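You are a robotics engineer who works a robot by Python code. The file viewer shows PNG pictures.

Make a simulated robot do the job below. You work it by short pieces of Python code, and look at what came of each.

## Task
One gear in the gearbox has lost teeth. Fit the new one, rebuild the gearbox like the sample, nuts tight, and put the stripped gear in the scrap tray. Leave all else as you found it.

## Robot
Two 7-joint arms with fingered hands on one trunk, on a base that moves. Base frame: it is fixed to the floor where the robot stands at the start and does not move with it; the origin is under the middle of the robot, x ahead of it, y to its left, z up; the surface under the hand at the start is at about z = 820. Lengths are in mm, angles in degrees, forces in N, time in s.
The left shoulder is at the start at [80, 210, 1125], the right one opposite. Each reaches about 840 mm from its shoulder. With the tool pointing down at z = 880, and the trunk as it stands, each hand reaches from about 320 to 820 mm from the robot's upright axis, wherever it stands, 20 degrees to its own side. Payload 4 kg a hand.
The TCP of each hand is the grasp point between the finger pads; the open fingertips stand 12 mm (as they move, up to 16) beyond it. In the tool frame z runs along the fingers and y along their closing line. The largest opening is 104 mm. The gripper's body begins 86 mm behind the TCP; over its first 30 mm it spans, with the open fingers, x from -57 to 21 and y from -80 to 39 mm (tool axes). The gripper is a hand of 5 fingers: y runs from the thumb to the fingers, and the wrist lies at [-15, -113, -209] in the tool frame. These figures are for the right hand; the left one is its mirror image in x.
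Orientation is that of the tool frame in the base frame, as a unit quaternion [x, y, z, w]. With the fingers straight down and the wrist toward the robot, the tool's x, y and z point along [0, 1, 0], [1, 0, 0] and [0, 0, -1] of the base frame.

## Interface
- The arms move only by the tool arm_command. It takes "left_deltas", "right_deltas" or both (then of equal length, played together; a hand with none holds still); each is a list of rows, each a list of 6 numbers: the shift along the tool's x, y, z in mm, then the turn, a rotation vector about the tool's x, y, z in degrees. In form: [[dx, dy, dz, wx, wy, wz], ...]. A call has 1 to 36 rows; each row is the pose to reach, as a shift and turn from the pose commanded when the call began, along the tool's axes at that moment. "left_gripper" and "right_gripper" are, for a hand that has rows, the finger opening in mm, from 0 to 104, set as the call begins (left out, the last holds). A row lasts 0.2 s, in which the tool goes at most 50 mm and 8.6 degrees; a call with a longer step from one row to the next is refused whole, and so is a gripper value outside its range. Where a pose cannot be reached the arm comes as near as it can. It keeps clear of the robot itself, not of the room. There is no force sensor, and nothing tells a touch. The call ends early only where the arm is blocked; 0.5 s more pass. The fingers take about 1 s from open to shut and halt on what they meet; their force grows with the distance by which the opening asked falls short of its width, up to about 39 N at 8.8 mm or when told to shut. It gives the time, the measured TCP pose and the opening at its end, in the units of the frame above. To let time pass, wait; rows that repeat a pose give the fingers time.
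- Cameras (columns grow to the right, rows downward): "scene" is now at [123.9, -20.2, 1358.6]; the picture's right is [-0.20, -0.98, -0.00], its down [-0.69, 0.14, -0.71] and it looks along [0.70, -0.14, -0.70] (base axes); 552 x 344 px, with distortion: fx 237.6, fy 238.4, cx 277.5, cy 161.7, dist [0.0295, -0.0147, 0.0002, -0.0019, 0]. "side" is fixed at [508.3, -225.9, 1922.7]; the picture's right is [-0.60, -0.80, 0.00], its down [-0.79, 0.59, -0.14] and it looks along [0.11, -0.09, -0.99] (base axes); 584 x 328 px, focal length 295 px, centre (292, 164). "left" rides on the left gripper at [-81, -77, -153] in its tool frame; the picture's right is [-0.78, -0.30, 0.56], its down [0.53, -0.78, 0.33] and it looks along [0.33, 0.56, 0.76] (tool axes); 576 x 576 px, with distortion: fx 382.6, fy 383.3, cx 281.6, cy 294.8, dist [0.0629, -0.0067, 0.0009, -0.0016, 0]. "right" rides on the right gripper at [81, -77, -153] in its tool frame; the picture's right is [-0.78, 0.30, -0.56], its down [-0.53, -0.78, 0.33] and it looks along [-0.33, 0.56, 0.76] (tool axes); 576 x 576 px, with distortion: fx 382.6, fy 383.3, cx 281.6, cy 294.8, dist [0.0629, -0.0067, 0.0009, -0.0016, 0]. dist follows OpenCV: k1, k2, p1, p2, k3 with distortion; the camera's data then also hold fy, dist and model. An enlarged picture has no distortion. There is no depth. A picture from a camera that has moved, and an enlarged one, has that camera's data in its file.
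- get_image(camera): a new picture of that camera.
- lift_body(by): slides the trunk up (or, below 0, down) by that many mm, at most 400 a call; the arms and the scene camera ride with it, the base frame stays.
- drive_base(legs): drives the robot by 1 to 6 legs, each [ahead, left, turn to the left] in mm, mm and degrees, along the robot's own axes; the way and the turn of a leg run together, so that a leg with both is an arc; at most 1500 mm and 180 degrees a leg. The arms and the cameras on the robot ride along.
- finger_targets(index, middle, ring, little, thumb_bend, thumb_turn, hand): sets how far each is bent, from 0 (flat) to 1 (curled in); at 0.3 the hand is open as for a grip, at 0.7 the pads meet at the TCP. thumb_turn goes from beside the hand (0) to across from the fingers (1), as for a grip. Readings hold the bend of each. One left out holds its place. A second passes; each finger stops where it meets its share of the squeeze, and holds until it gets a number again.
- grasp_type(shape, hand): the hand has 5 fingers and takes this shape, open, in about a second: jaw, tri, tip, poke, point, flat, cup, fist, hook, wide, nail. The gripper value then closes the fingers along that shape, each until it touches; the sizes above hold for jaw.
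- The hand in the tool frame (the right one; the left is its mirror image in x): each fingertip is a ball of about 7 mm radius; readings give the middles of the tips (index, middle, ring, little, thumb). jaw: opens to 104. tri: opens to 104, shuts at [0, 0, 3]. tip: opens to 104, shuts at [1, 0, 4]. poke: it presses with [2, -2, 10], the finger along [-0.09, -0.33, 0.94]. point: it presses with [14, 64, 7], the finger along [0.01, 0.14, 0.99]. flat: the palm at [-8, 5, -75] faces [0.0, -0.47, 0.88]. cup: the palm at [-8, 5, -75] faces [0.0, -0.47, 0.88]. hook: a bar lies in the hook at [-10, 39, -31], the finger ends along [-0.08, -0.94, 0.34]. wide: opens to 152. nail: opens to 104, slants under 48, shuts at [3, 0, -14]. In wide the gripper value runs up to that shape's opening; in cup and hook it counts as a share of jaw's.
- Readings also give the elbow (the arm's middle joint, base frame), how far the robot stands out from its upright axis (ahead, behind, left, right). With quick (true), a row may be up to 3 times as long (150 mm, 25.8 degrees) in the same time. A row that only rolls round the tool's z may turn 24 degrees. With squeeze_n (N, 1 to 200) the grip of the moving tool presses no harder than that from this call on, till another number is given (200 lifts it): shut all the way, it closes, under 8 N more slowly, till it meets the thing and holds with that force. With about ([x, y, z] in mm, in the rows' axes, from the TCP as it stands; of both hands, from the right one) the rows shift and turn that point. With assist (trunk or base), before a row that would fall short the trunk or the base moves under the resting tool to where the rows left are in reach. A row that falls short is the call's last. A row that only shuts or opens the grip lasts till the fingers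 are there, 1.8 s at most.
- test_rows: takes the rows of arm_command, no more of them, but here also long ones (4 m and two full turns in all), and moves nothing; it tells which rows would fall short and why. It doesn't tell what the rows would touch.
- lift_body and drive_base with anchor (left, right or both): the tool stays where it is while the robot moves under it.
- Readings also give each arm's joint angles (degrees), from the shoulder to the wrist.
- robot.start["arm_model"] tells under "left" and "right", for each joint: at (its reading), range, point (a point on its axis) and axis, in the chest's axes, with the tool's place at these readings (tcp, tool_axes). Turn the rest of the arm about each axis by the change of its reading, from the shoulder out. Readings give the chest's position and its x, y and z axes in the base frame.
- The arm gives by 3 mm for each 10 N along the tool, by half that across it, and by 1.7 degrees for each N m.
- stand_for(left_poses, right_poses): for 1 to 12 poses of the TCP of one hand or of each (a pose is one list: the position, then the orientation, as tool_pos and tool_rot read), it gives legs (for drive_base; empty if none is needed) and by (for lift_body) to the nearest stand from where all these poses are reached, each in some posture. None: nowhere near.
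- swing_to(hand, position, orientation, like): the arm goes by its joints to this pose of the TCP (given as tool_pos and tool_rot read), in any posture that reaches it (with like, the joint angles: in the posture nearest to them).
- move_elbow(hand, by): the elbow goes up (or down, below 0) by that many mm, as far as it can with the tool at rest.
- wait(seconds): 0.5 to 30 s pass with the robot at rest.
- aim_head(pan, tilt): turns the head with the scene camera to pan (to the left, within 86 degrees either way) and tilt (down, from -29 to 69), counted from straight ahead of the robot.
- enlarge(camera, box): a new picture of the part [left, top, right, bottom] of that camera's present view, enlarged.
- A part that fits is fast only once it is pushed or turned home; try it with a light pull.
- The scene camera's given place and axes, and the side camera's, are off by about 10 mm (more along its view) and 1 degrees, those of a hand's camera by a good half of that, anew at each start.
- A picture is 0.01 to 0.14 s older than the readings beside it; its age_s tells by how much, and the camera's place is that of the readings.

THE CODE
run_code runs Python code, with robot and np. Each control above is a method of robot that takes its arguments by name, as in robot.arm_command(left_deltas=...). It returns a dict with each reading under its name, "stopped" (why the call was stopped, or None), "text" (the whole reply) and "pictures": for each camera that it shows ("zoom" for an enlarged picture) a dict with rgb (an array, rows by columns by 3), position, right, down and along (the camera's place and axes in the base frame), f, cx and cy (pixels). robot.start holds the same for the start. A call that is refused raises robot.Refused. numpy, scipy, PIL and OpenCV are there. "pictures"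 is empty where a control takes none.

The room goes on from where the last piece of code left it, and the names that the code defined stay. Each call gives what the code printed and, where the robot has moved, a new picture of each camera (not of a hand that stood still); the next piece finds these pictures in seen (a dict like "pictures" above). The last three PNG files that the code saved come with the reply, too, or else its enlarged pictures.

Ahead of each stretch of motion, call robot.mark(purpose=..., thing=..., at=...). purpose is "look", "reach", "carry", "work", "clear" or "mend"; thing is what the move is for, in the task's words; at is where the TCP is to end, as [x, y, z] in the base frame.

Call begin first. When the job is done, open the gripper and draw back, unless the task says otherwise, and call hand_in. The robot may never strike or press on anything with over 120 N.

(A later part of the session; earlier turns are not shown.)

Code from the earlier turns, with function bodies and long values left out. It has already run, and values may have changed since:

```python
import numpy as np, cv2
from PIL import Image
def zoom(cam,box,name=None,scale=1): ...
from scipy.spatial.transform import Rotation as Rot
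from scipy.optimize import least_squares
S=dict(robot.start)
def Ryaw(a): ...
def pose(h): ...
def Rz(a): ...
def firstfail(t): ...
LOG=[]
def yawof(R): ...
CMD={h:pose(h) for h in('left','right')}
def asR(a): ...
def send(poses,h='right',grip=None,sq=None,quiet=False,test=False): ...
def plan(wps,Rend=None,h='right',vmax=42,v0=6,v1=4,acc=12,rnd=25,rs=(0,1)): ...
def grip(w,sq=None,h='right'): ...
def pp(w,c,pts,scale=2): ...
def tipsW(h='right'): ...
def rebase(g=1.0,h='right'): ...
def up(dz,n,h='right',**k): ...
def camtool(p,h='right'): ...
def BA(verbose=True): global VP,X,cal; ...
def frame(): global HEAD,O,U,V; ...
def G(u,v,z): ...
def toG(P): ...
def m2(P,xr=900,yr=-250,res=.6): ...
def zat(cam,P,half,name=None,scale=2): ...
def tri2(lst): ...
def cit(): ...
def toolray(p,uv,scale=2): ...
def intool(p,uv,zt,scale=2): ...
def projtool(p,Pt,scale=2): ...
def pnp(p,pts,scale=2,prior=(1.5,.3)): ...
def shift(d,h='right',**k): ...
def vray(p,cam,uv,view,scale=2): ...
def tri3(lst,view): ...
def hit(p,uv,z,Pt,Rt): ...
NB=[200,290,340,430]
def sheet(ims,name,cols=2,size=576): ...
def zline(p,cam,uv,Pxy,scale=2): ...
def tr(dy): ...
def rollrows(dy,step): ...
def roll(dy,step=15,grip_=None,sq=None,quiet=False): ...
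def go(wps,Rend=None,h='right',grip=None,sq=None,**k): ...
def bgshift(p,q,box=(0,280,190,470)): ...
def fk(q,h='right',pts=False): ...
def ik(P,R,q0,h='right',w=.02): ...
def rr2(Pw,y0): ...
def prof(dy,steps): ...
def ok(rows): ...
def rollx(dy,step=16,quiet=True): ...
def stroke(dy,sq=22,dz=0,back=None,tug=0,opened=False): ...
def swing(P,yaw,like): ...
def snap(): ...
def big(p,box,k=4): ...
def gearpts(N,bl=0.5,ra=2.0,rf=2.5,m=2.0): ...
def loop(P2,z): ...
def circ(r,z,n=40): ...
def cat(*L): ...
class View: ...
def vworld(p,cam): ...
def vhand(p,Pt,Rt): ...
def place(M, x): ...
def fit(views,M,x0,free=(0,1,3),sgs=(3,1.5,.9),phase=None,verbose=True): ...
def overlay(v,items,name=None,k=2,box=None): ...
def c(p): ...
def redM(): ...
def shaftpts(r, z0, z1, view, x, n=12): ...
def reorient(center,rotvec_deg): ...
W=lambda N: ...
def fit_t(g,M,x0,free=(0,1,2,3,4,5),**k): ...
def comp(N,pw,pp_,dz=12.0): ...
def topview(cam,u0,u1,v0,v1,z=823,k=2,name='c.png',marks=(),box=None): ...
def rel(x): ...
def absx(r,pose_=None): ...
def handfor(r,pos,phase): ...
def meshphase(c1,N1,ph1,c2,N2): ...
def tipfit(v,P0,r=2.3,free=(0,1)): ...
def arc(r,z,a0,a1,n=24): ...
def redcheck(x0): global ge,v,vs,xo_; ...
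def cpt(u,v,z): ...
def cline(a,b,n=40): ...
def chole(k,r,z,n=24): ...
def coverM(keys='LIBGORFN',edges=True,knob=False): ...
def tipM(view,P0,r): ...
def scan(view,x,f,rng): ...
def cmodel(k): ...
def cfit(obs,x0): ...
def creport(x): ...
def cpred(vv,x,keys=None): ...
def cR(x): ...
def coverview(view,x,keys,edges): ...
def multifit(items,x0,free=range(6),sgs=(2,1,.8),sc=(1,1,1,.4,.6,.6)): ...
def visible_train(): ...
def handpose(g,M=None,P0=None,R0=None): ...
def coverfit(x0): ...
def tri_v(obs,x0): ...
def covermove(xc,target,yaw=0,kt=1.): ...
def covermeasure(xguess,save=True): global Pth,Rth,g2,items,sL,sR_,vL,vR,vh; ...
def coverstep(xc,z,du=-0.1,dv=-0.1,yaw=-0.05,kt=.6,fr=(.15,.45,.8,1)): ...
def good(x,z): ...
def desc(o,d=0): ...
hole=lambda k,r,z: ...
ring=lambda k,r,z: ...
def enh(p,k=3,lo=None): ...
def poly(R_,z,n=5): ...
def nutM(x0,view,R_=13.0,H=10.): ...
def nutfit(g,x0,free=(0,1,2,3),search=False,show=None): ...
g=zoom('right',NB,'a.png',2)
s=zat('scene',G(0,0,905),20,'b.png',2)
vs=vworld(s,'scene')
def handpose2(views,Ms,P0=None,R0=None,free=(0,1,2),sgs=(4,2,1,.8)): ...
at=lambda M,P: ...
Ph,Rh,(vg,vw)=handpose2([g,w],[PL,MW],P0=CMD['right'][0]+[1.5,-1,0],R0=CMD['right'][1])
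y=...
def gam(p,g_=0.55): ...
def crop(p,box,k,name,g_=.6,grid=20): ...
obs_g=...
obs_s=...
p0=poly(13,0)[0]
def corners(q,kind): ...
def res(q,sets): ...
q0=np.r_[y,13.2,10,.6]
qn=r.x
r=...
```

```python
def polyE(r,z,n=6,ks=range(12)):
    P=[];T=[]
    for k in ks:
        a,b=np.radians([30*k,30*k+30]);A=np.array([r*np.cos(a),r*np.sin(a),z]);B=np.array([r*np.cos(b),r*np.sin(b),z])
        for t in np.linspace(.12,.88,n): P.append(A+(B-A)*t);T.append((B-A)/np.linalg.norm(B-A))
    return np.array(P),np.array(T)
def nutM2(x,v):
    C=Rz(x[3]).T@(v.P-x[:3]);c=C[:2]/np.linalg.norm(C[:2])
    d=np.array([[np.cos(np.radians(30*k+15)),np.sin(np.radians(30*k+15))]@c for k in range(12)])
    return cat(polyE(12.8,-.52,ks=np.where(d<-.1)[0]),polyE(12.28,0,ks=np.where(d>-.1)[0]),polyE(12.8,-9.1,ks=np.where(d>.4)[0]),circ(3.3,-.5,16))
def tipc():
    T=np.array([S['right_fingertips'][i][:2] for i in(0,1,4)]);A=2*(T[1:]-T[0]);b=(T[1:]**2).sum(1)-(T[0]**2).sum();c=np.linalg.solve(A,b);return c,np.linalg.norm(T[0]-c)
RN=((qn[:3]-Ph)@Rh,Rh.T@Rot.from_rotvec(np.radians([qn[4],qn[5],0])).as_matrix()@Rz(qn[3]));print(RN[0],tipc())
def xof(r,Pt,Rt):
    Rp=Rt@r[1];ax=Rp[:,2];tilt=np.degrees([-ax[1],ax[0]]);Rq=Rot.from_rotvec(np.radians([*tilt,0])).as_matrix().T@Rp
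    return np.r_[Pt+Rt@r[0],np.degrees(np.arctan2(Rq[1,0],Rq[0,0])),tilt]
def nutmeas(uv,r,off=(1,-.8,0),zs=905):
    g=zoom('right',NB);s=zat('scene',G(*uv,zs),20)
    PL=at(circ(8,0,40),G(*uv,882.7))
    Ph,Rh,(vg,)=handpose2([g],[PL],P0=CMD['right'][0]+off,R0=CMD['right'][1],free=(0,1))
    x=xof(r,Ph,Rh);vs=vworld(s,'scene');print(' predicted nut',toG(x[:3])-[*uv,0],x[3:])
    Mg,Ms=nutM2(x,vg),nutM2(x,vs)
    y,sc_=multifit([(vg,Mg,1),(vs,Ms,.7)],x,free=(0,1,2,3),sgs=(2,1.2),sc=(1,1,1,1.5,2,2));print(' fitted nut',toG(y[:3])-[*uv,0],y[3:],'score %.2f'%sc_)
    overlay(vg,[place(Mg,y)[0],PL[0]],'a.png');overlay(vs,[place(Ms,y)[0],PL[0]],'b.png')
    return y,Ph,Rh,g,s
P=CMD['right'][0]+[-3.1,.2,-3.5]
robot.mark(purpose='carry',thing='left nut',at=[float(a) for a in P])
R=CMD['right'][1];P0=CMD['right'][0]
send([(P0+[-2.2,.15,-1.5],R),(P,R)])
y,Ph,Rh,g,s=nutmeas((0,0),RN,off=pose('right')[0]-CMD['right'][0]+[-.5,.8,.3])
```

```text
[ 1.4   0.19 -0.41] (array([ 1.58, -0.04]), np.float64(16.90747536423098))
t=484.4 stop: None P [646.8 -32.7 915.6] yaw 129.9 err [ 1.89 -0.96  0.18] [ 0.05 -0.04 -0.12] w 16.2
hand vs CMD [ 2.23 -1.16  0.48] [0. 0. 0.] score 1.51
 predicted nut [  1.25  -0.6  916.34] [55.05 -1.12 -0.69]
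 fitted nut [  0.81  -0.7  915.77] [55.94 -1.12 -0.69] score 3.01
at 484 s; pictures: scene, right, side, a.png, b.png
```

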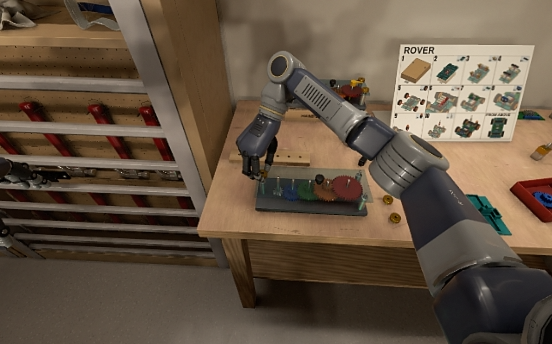

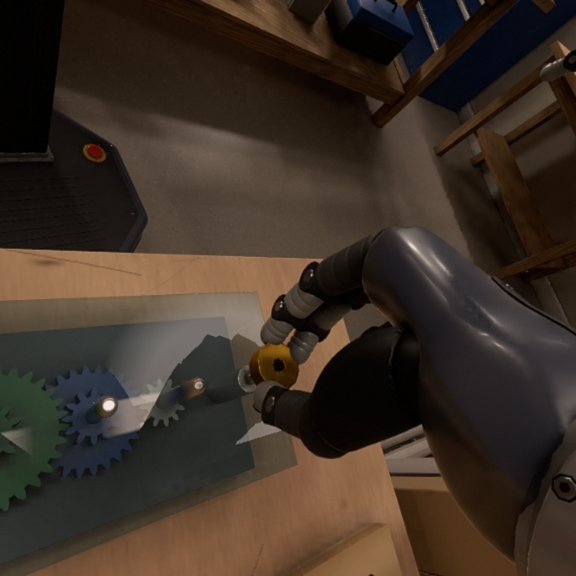

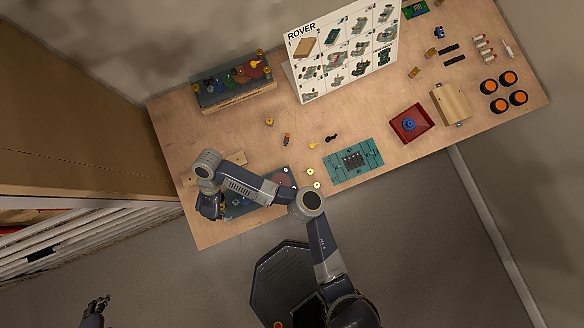

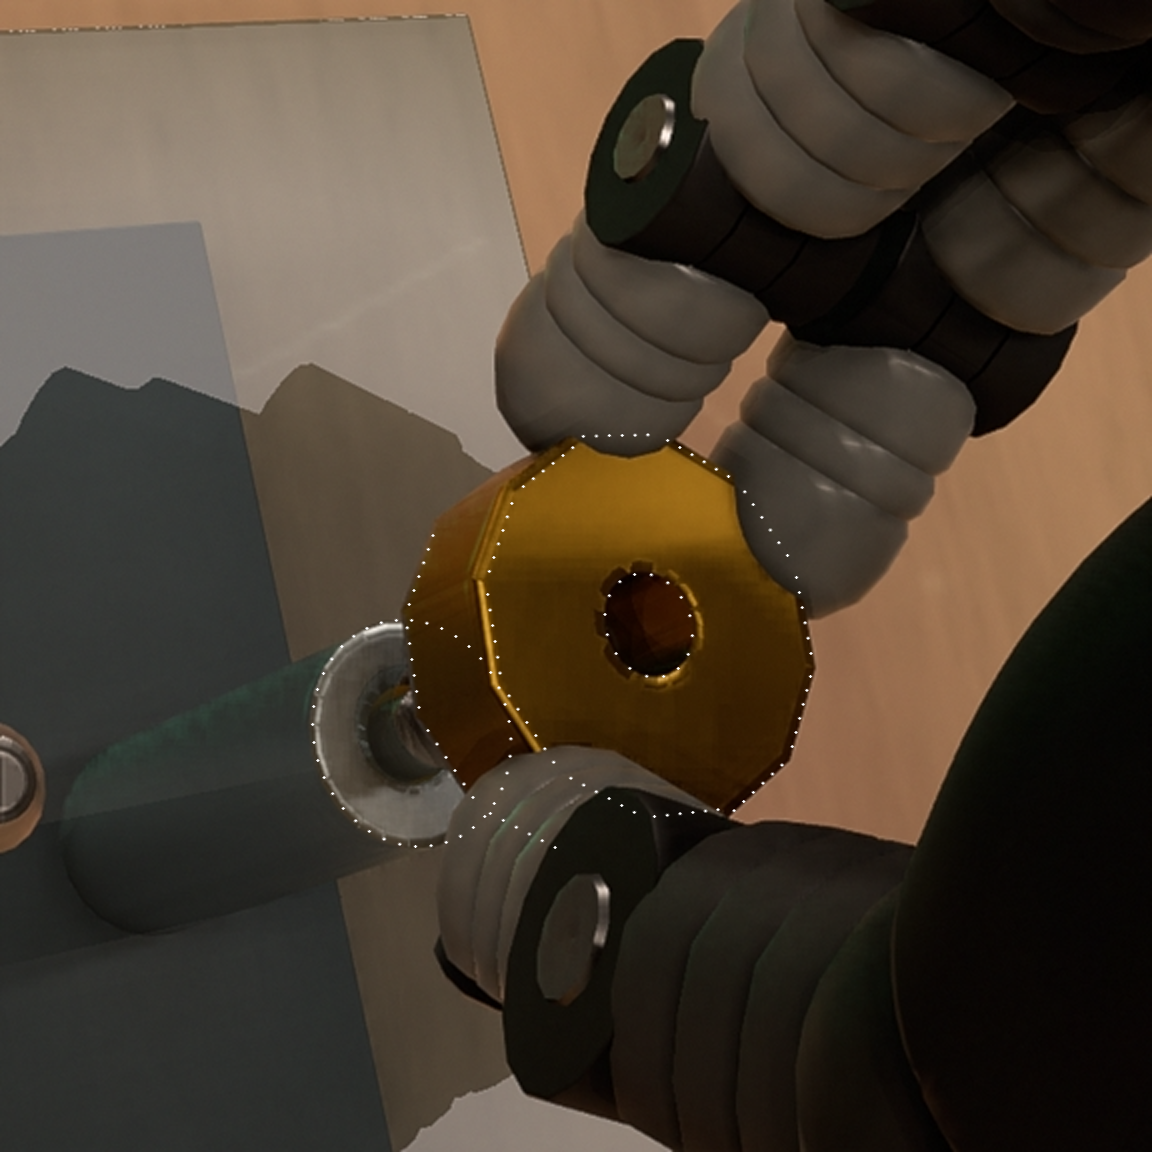

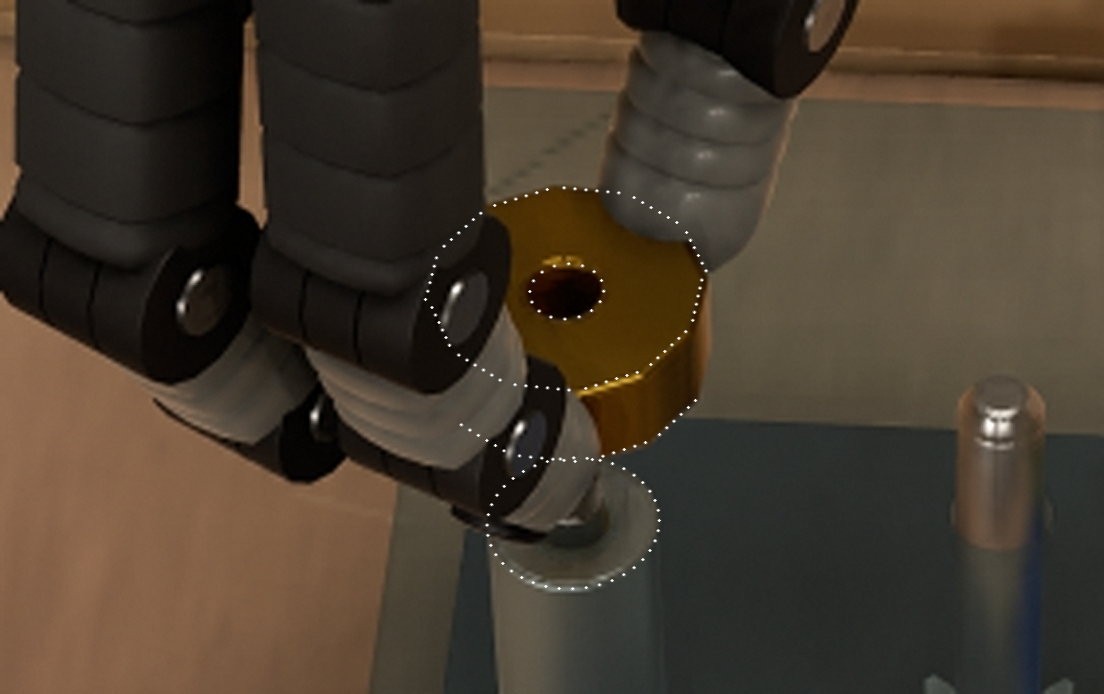

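```python
P0,R=CMD['right'];P1=P0+[.85,.7,0]
robot.mark(purpose='carry',thing='left nut',at=[float(a) for a in P1+[0,0,-6]])
send([(P1+[0,0,-1.2],R),(P1+[0,0,-3.5],R),(P1+[0,0,-6],R)])
y,Ph,Rh,g,s=nutmeas((0,0),RN,off=pose('right')[0]-CMD['right'][0]);print(CMD['right'][0],tipc())
```

```text
t=485.4 stop: None P [647.4 -31.2 910.2] yaw 129.8 err [ 1.64 -0.16  0.78] [ 0.16  0.   -0.23] w 16.2
hand vs CMD [ 1.94 -2.    0.78] [0. 0. 0.] score 1.14
 predicted nut [  1.26  -0.02 910.64] [55.05 -1.12 -0.69]
 fitted nut [  0.36  -0.17 909.4 ] [55.51 -1.12 -0.69] score 2.94
[645.76 -31.04 909.42] (array([ 1.58, -0.04]), np.float64(16.90747536423098))
at 485 s; pictures: scene, right, side, a.png, b.png
```

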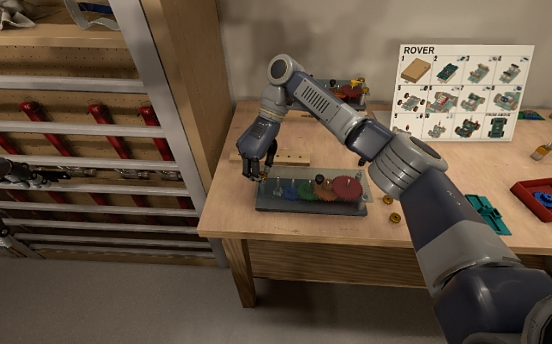

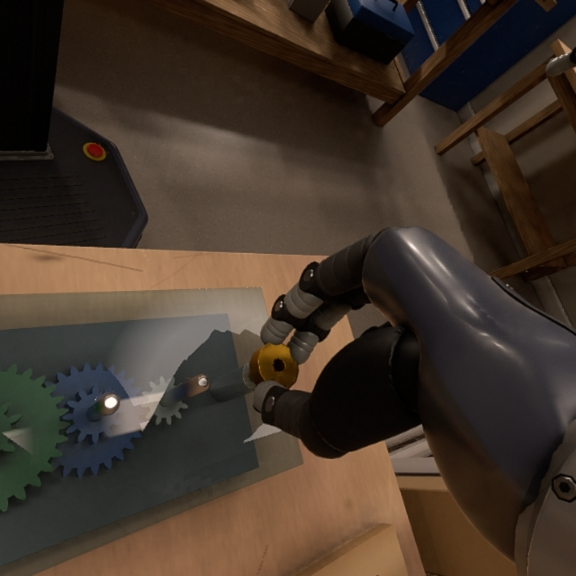

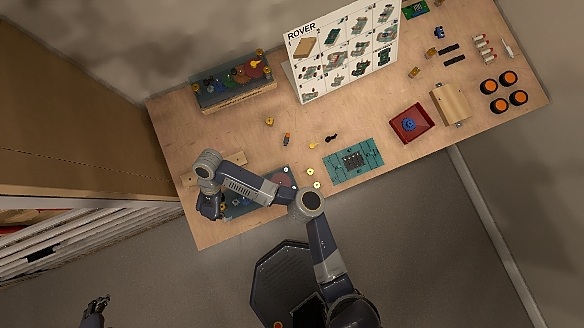

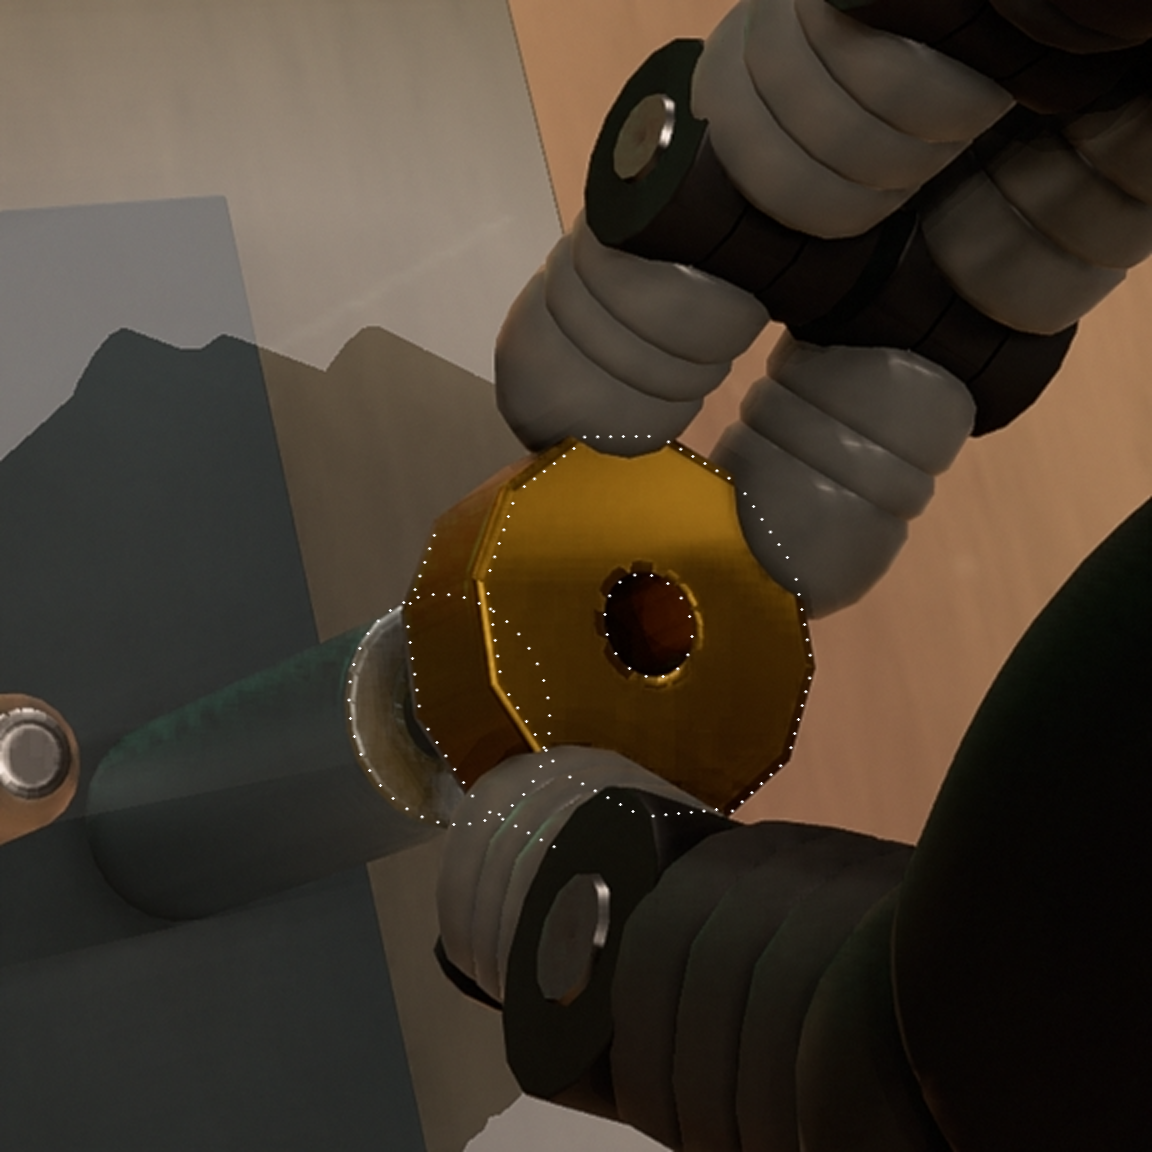

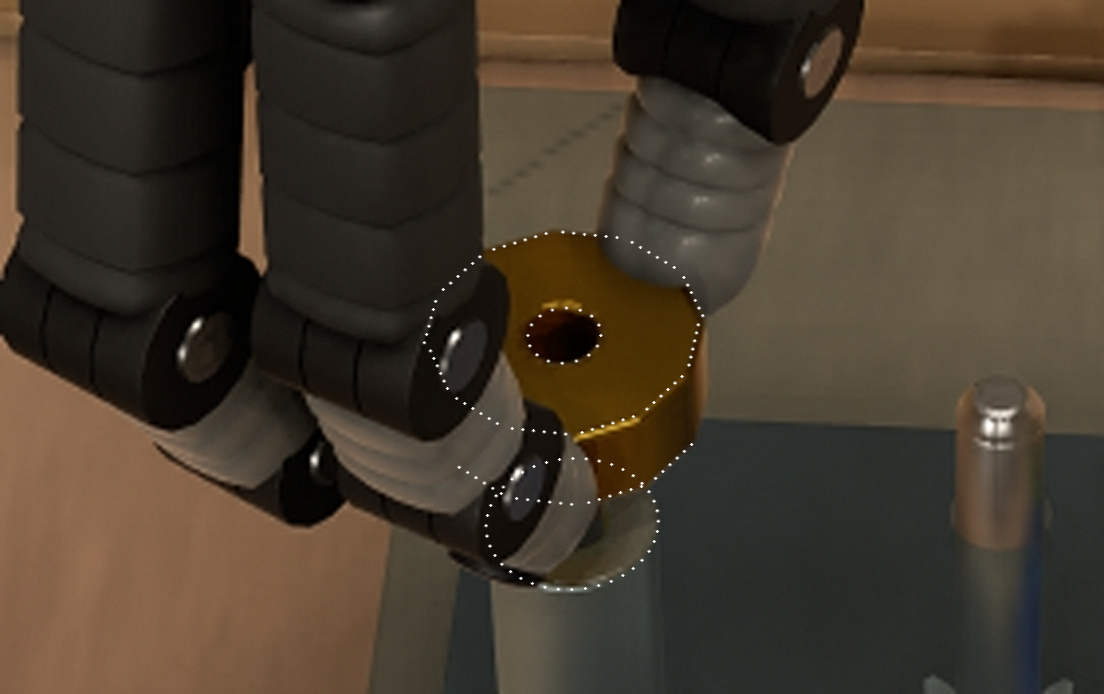

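```python
def helix(dy,step=15,c=(0,0),dz=0,dxy=(0,0),sq=None,grip_=None,quiet=False,test=False):
    """roll by dy about the tool point c, while shifting by dxy,dz (base)"""
    P,R=CMD['right'];c=np.r_[c,0.];C=P+R@c
    n=int(np.ceil(abs(dy)/step))+1;w=np.ones(n);w[0]=w[-1]=.5;f=np.cumsum(w)/w.sum()
    ps=[]
    for a in f:
        Rn=Rz(dy*a)@R;ps.append((C-Rn@c+a*np.r_[dxy,dz],Rn))
    if test: return send(ps,test=True)
    t=send(ps,test=True)
    if 'fall short' in t: raise RuntimeError(t[:400])
    r=send(ps,grip=grip_,sq=sq,quiet=quiet)
    if r['stopped']: raise RuntimeError('STOPPED')
    return r
P0,R=CMD['right']
robot.mark(purpose='work',thing='left nut',at=[float(a) for a in P0+[0,0,-4.5]])
up(-4,2)
y,Ph,Rh,g,s=nutmeas((0,0),RN,off=pose('right')[0]-CMD['right'][0]);print(CMD['right'][0],tipc())
print(helix(-250,15,c=(1.4,.2),dz=-.7,dxy=(.6,0),test=True)[:600])
```

```text
t=486.3 stop: None P [646.7 -33.1 905.2] yaw 129.8 err [ 0.94 -2.06 -0.22] [ 0.16  0.   -0.23] w 16.1
hand vs CMD [ 4.47 -5.06 -0.22] [0. 0. 0.] score 1.09
 predicted nut [  3.59   3.18 905.64] [55.05 -1.12 -0.69]
 fitted nut [  3.88   3.42 905.83] [54.39 -1.12 -0.69] score 2.48
[645.76 -31.04 905.42] (array([ 1.69, -0.93]), np.float64(17.669099254868584))
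right hand would fall short: row 13, 14, 15, 16, 17, 18 (row 13: joint 3, 5, 6 at its end (1 is at the shoulder); short by 2.0 mm and 129.0 degrees; another posture of the arm reaches the last pose; with assist the robot looks for a place from which the rows are in reach)
right fingertips at the last pose, as now bent (base frame): [[646.0, -50.0, 901.0], [631.0, -39.0, 901.0], [625.0, -15.0, 969.0], [615.0, -8.0, 975.0], [655.0, -16.0, 903.0]]
at 486 s; pictures: scene, right, side, a.png, b.png
```

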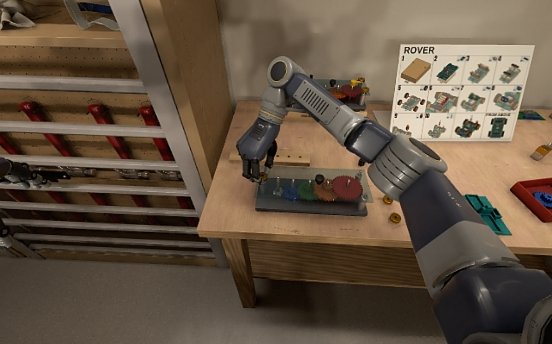

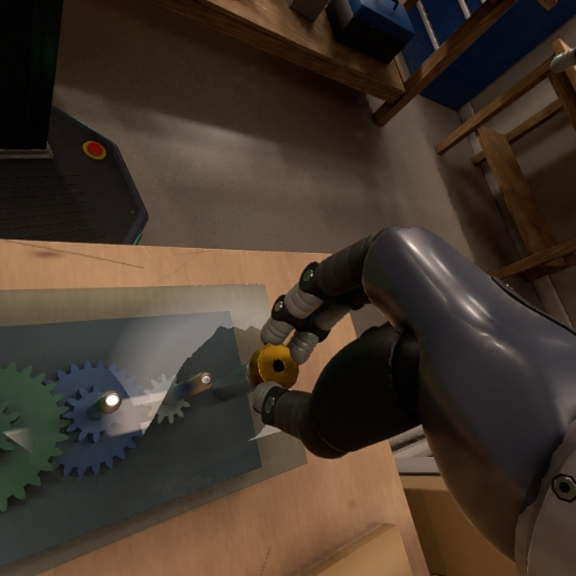

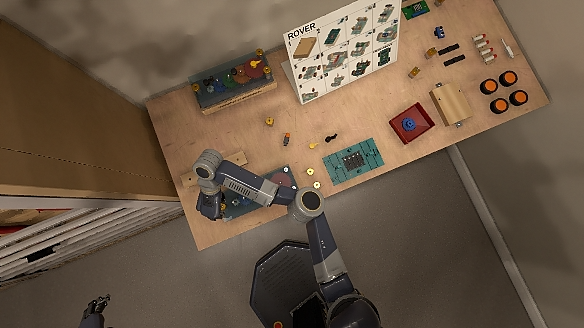

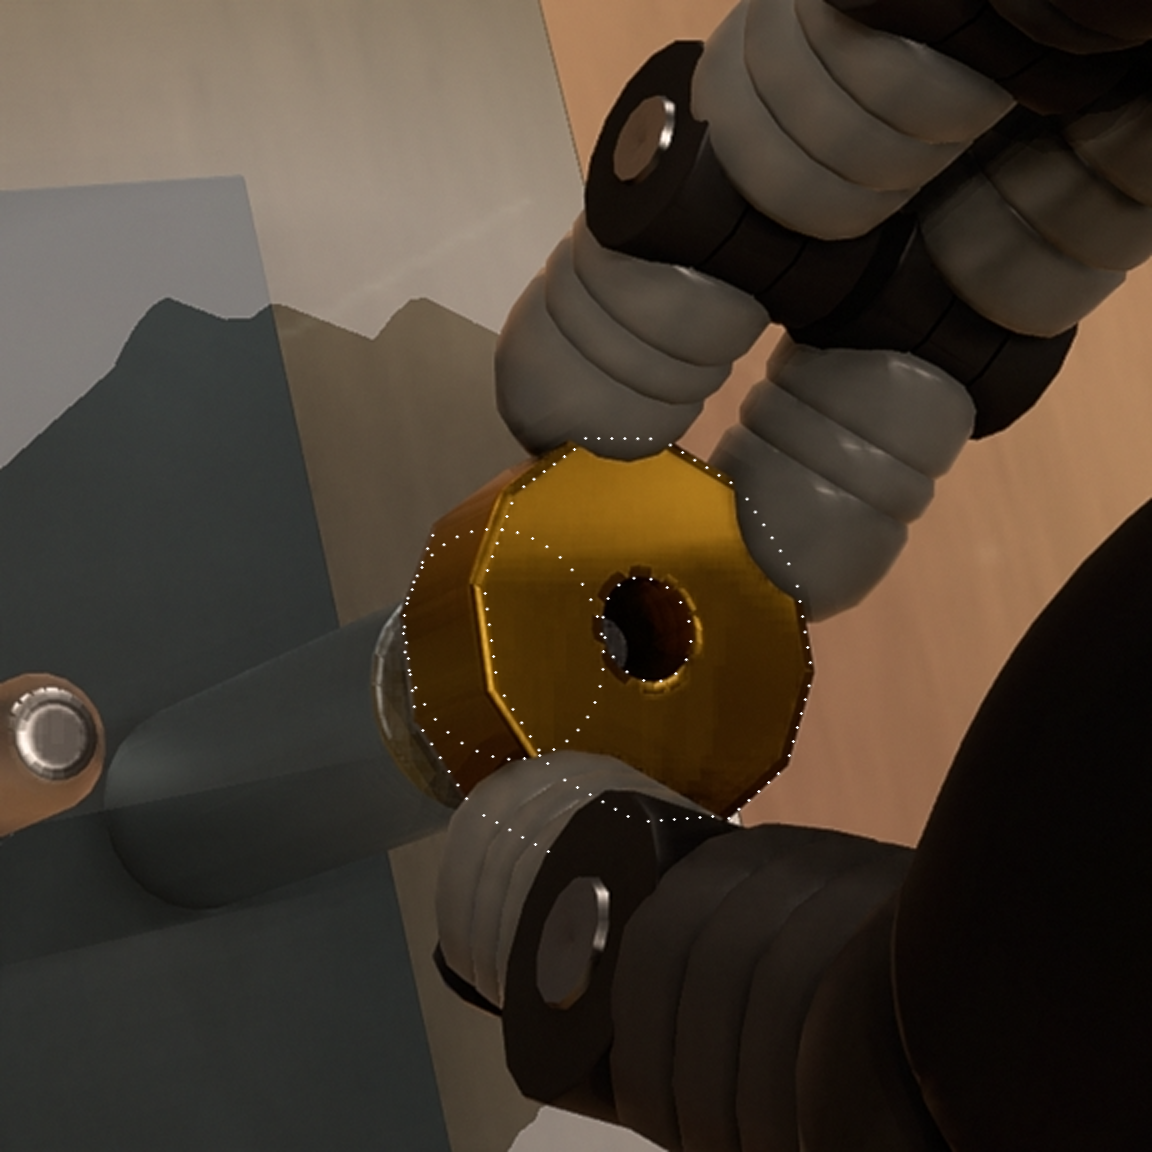

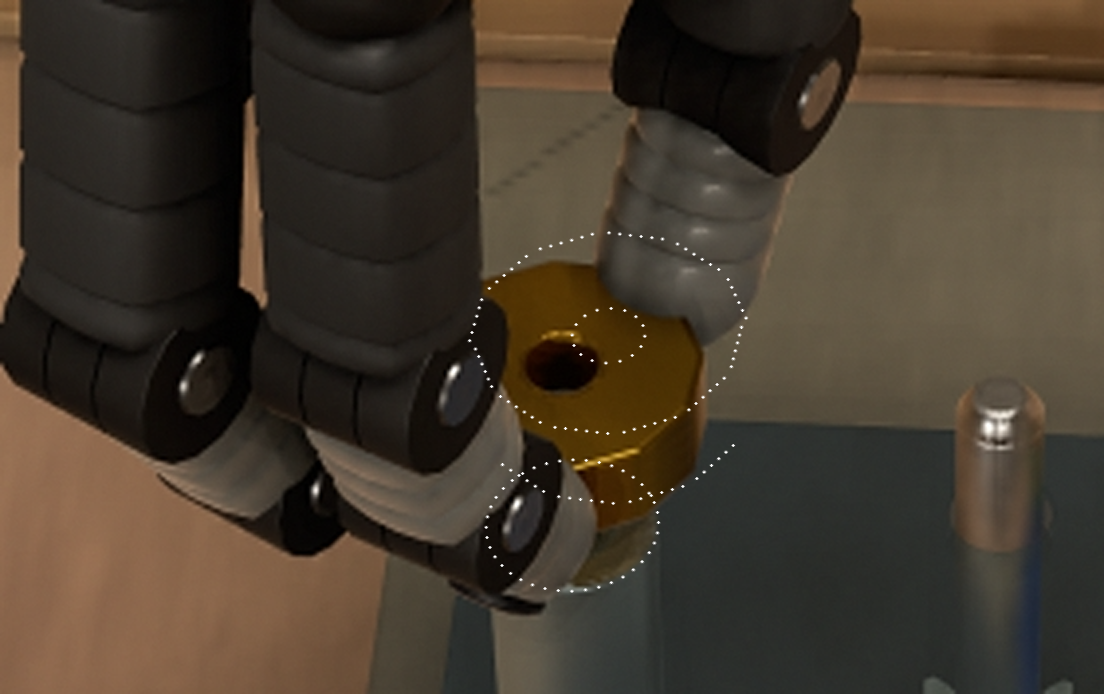

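```python
def nutz(uv,z0,ph0,show='b.png',tilt=(0,0)):
    s=zat('scene',G(*uv,905),20);vs=vworld(s,'scene');best=None
    for dz in(-1.5,0,1.5):
      for dp in(-10,0,10):
        x=np.r_[G(*uv,z0+dz),ph0+dp,*tilt];M=nutM2(x,vs);y=fit([vs],M,x,free=(2,3),sgs=(2.5,1.2),verbose=False);sc=vs.score(*place(M,y),1.2)
        if best is None or sc>best[0]: best=(sc,y,M)
    sc,y,M=best;print(' scene: nut top z %.2f phase %.1f score %.2f'%(y[2],y[3]%30,sc))
    if show: overlay(vs,[place(M,y)[0]],show)
    return y
nutz((0,0),905.5,55)
for dy in(-130,-160,-190,-205,-220,-235):
    for st in(15,12,8.5):
        a=helix(dy,st,c=(1.4,.2),dz=-.7,dxy=(.6,0),test=True);b=robot.test_rows(right_deltas=rollrows(dy,st))['text']
        print(dy,st,'helix',a[:90] if 'fall short' in a else 'ok','| roll',b[:90] if 'fall short' in b else 'ok')
```

```text
scene: nut top z 905.28 phase 1.1 score 1.61
-130 15 helix ok | roll ok
-130 12 helix ok | roll ok
-130 8.5 helix ok | roll ok
-160 15 helix ok | roll ok
-160 12 helix ok | roll ok
-160 8.5 helix ok | roll ok
-190 15 helix right hand would fall short: row 13, 14 (row 13: joint 3, 6 at its end (1 is at the should | roll ok
-190 12 helix right hand would fall short: row 16, 17 (row 16: joint 3, 5, 6 at its end (1 is at the sho | roll ok
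-190 8.5 helix right hand would fall short: row 23, 24 (row 23: joint 3, 6 at its end (1 is at the should | roll ok
-205 15 helix right hand would fall short: row 13, 14, 15 (row 13: joint 3, 6 at its end (1 is at the sh | roll ok
-205 12 helix right hand would fall short: row 17, 18, 19 (row 17: joint 3, 6 at its end (1 is at the sh | roll ok
-205 8.5 helix right hand would fall short: row 23, 24, 25, 26 (row 23: joint 3, 5, 6 at its end (1 is at | roll ok
-220 15 helix right hand would fall short: row 13, 14, 15, 16 (row 13: joint 3, 6 at its end (1 is at th | roll ok
-220 12 helix right hand would fall short: row 17, 18, 19, 20 (row 17: joint 3, 5, 6 at its end (1 is at | roll ok
-220 8.5 helix right hand would fall short: row 22, 23, 24, 25, 26, 27 (row 22: joint 3, 5, 6 at its end  | roll ok
-235 15 helix right hand would fall short: row 13, 14, 15, 16, 17 (row 13: joint 3, 5, 6 at its end (1 i | roll ok
-235 12 helix right hand would fall short: row 16, 17, 18, 19, 20, 21 (row 16: joint 3, 6 at its end (1  | roll ok
-235 8.5 helix right hand would fall short: row 22, 23, 24, 25, 26, 27, 28, 29 (row 22: joint 3, 6 at its | roll ok
at 486 s; pictures: scene, side, b.png
```

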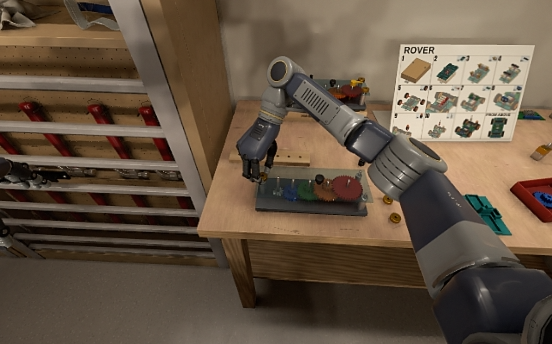

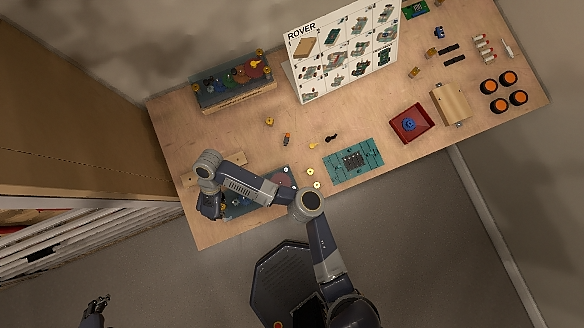

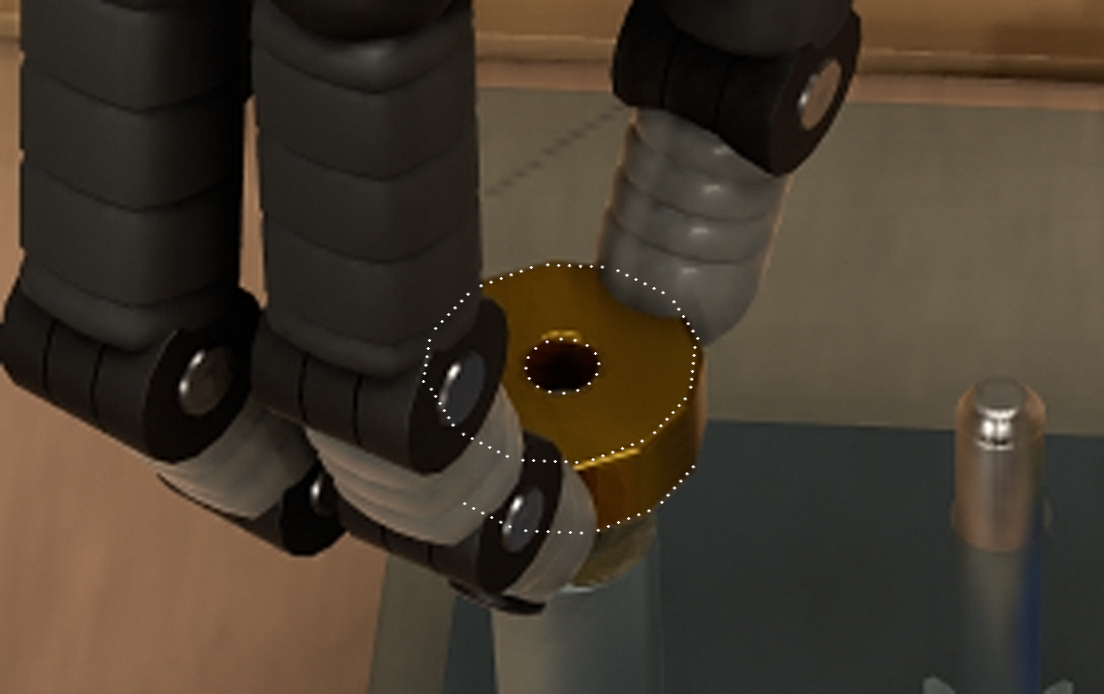

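```python
try:
    helix(-150,14,c=(1.4,.2),dz=-1.8,dxy=(.4,0))
except robot.Refused as e:
    print('refused',str(e)[:200]);helix(-150,8.4,c=(1.4,.2),dz=-1.8,dxy=(.4,0))
print(CMD['right'][0],tipc(),S['right_joint angles'],S['right_elbow'])
y=nutz((0,0),904.5,25);g=zoom('right',NB,'a.png',2)
```

```text
t=489.0 stop: None P [646.9 -34.  904. ] yaw -20.1 err [ 2.61 -0.97  0.38] [ 0.14 -0.46 -0.11] w 17.2
[644.29 -33.03 903.62] (array([2.13, 0.12]), np.float64(17.144356466917703)) [19.6, 73.9, -76.0, 96.2, 36.0, -102.2, 83.7] [458.3, -298.6, 1027.2]
 scene: nut top z 903.87 phase 26.7 score 1.05
at 489 s; pictures: scene, right, side, b.png, a.png
```

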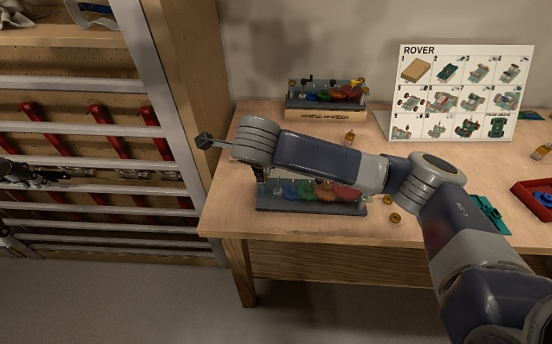

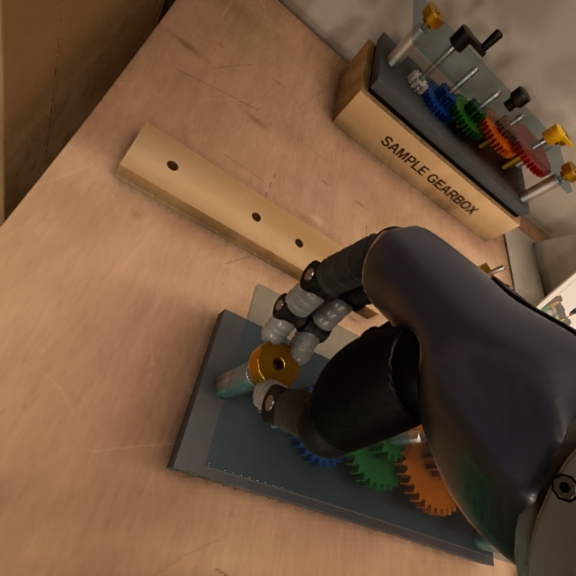

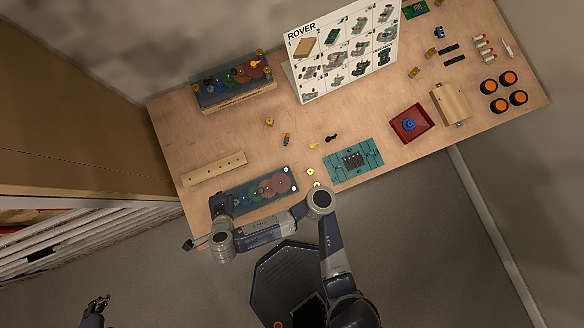

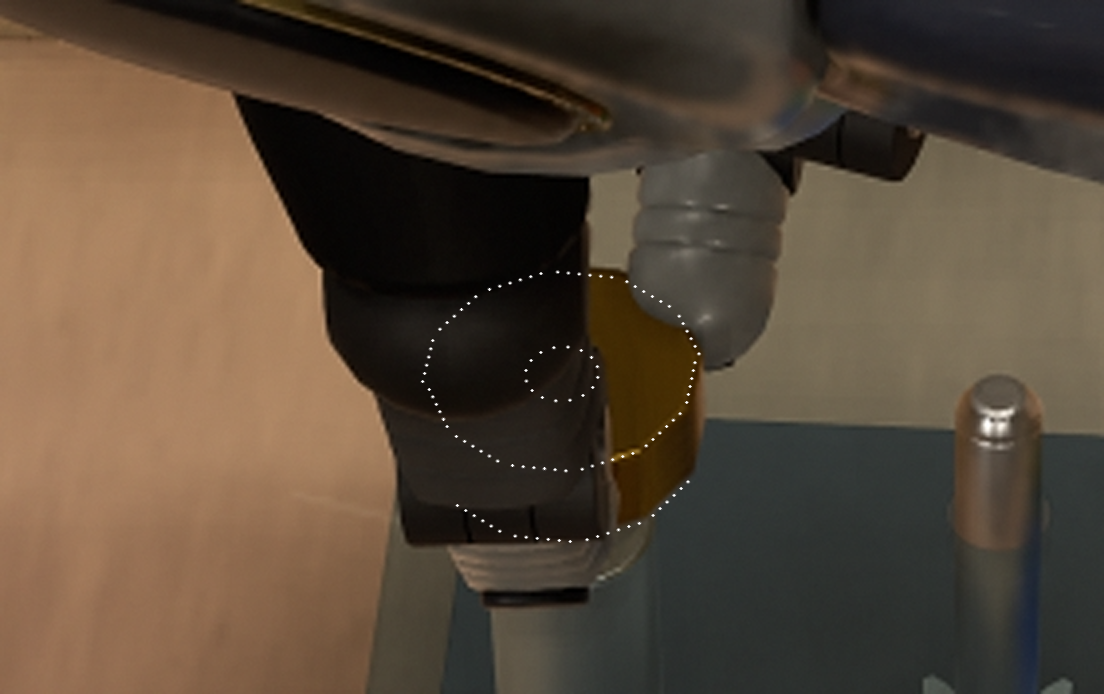

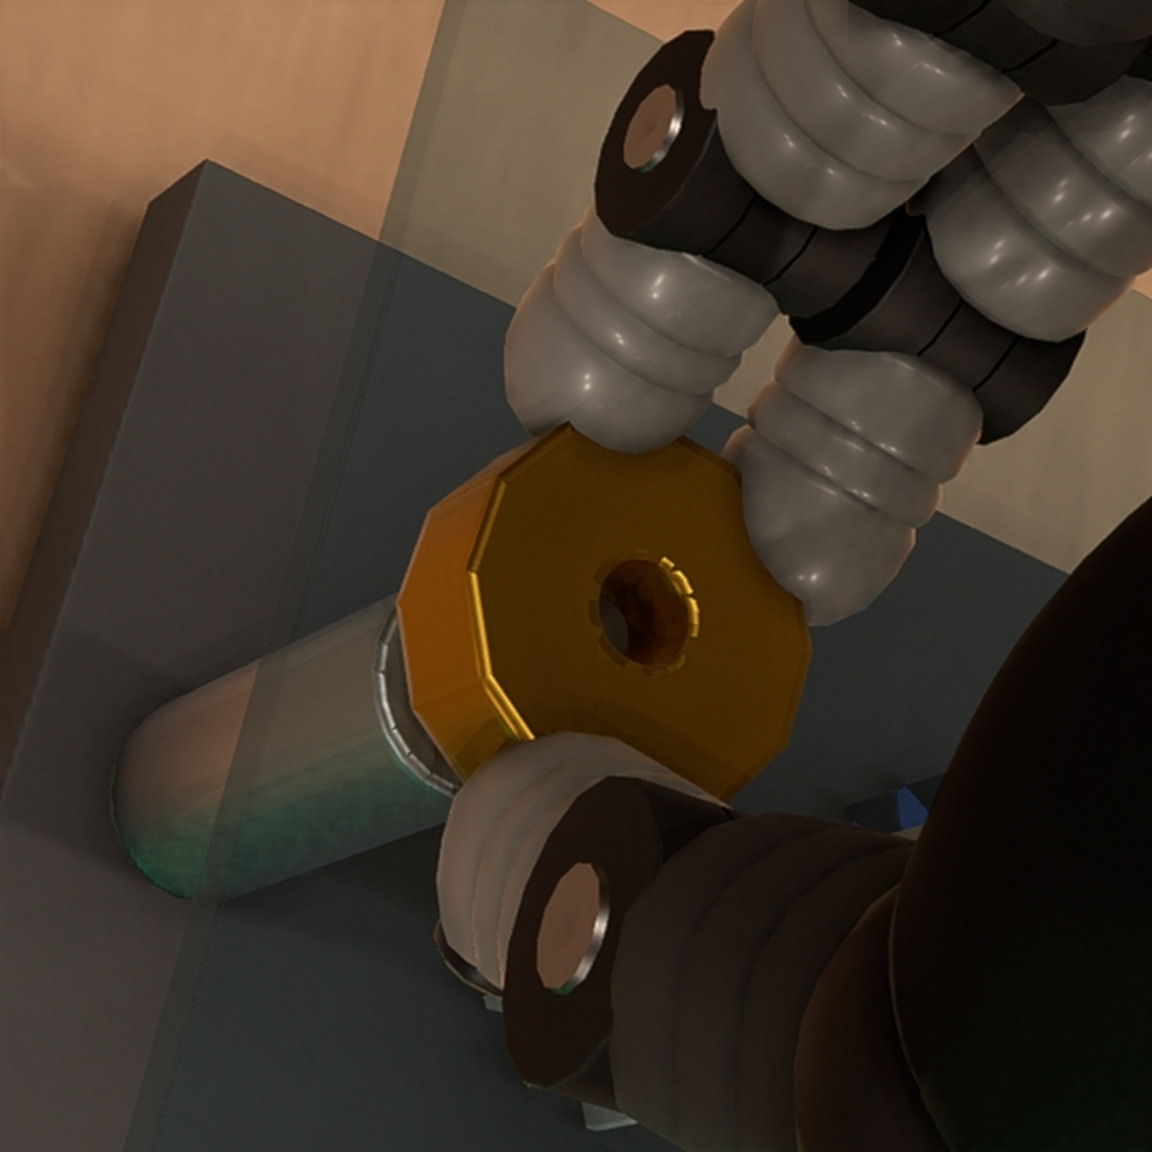

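```python
def nutph(g,x0=None,show=None):
    """nut in the tool frame (hand taken at the origin, yaw 0): returns pos in tool, corner phase vs hand"""
    R0=Ryaw(0);v=vhand(g,np.zeros(3),R0);best=None
    for ph in np.arange(0,30,5.):
        x=np.r_[x0 if x0 is not None else [0.5,.5,1.2],ph,0,0];M=nutM2(x,v)
        y=fit([v],M,x,free=(0,1,3),sgs=(4,2),verbose=False);sc=v.score(*place(M,y),1.5)
        if best is None or sc>best[0]: best=(sc,y)
    y=best[1];M=nutM2(y,v);y=fit([v],M,y,free=(0,1,3),sgs=(1.5,1),verbose=False)
    if show: overlay(v,[place(M,y)[0]],show)
    return np.round(y[:3]@R0,1),round((y[3])%30-15,1),round(v.score(*place(M,y),1.2),2)
print(nutph(g,show='a.png'))
TURN={'L':150}
def tstroke(key,y0,dy,P=None,dz=0,sq=22):
    """open, roll back to yaw y0, grip, turn by dy"""
    Pc,R=CMD['right'];Pn=Pc+[0,0,dz] if P is None else np.array(P,float)
    send([(Pn,R)],grip=33,quiet=True)
    rollx((y0-YAW[0]),20);YAW[0]=y0
    e=zoom('right',NB)
    send([CMD['right']],grip=0,sq=sq,quiet=True);f=zoom('right',NB)
    rollx(dy,16,quiet=False);YAW[0]+=dy;g=zoom('right',NB);TURN[key]-=dy
    print('  total',TURN[key],'open',nutph(e),'grip',nutph(f),'end',nutph(g),'tips',np.round(tipc()[0],1),S['right_elbow'])
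    return [e,f,g]
YAW=[-20]
robot.mark(purpose='work',thing='left nut',at=[645.4,-31.5,903.2])
o=tstroke('L',130,-240,P=[645.4,-31.5,903.2])
sheet(o,'b.png',3,400)
```

```text
(array([ 2.6,  0.3, -1.2]), np.float64(0.9), np.float64(1.7))
t=497.8 stop: None P [648.1 -32.7 903.9] yaw -110.3 err [ 2.7 -1.2  0.7] [ 1.45 -0.01 -0.27] w 14.2
  total 390 open (array([ 0.9, -0.5, -1.2]), np.float64(0.9), np.float64(2.51)) grip (array([ 0.7,  0.7, -1.2]), np.float64(1.3), np.float64(2.05)) end (array([ 1.2,  0.9, -1.2]), np.float64(13.6), np.float64(1.44)) tips [-0.1  0.4] [495.7, -167.5, 1165.2]
at 498 s; pictures: scene, right, side, a.png, b.png
```

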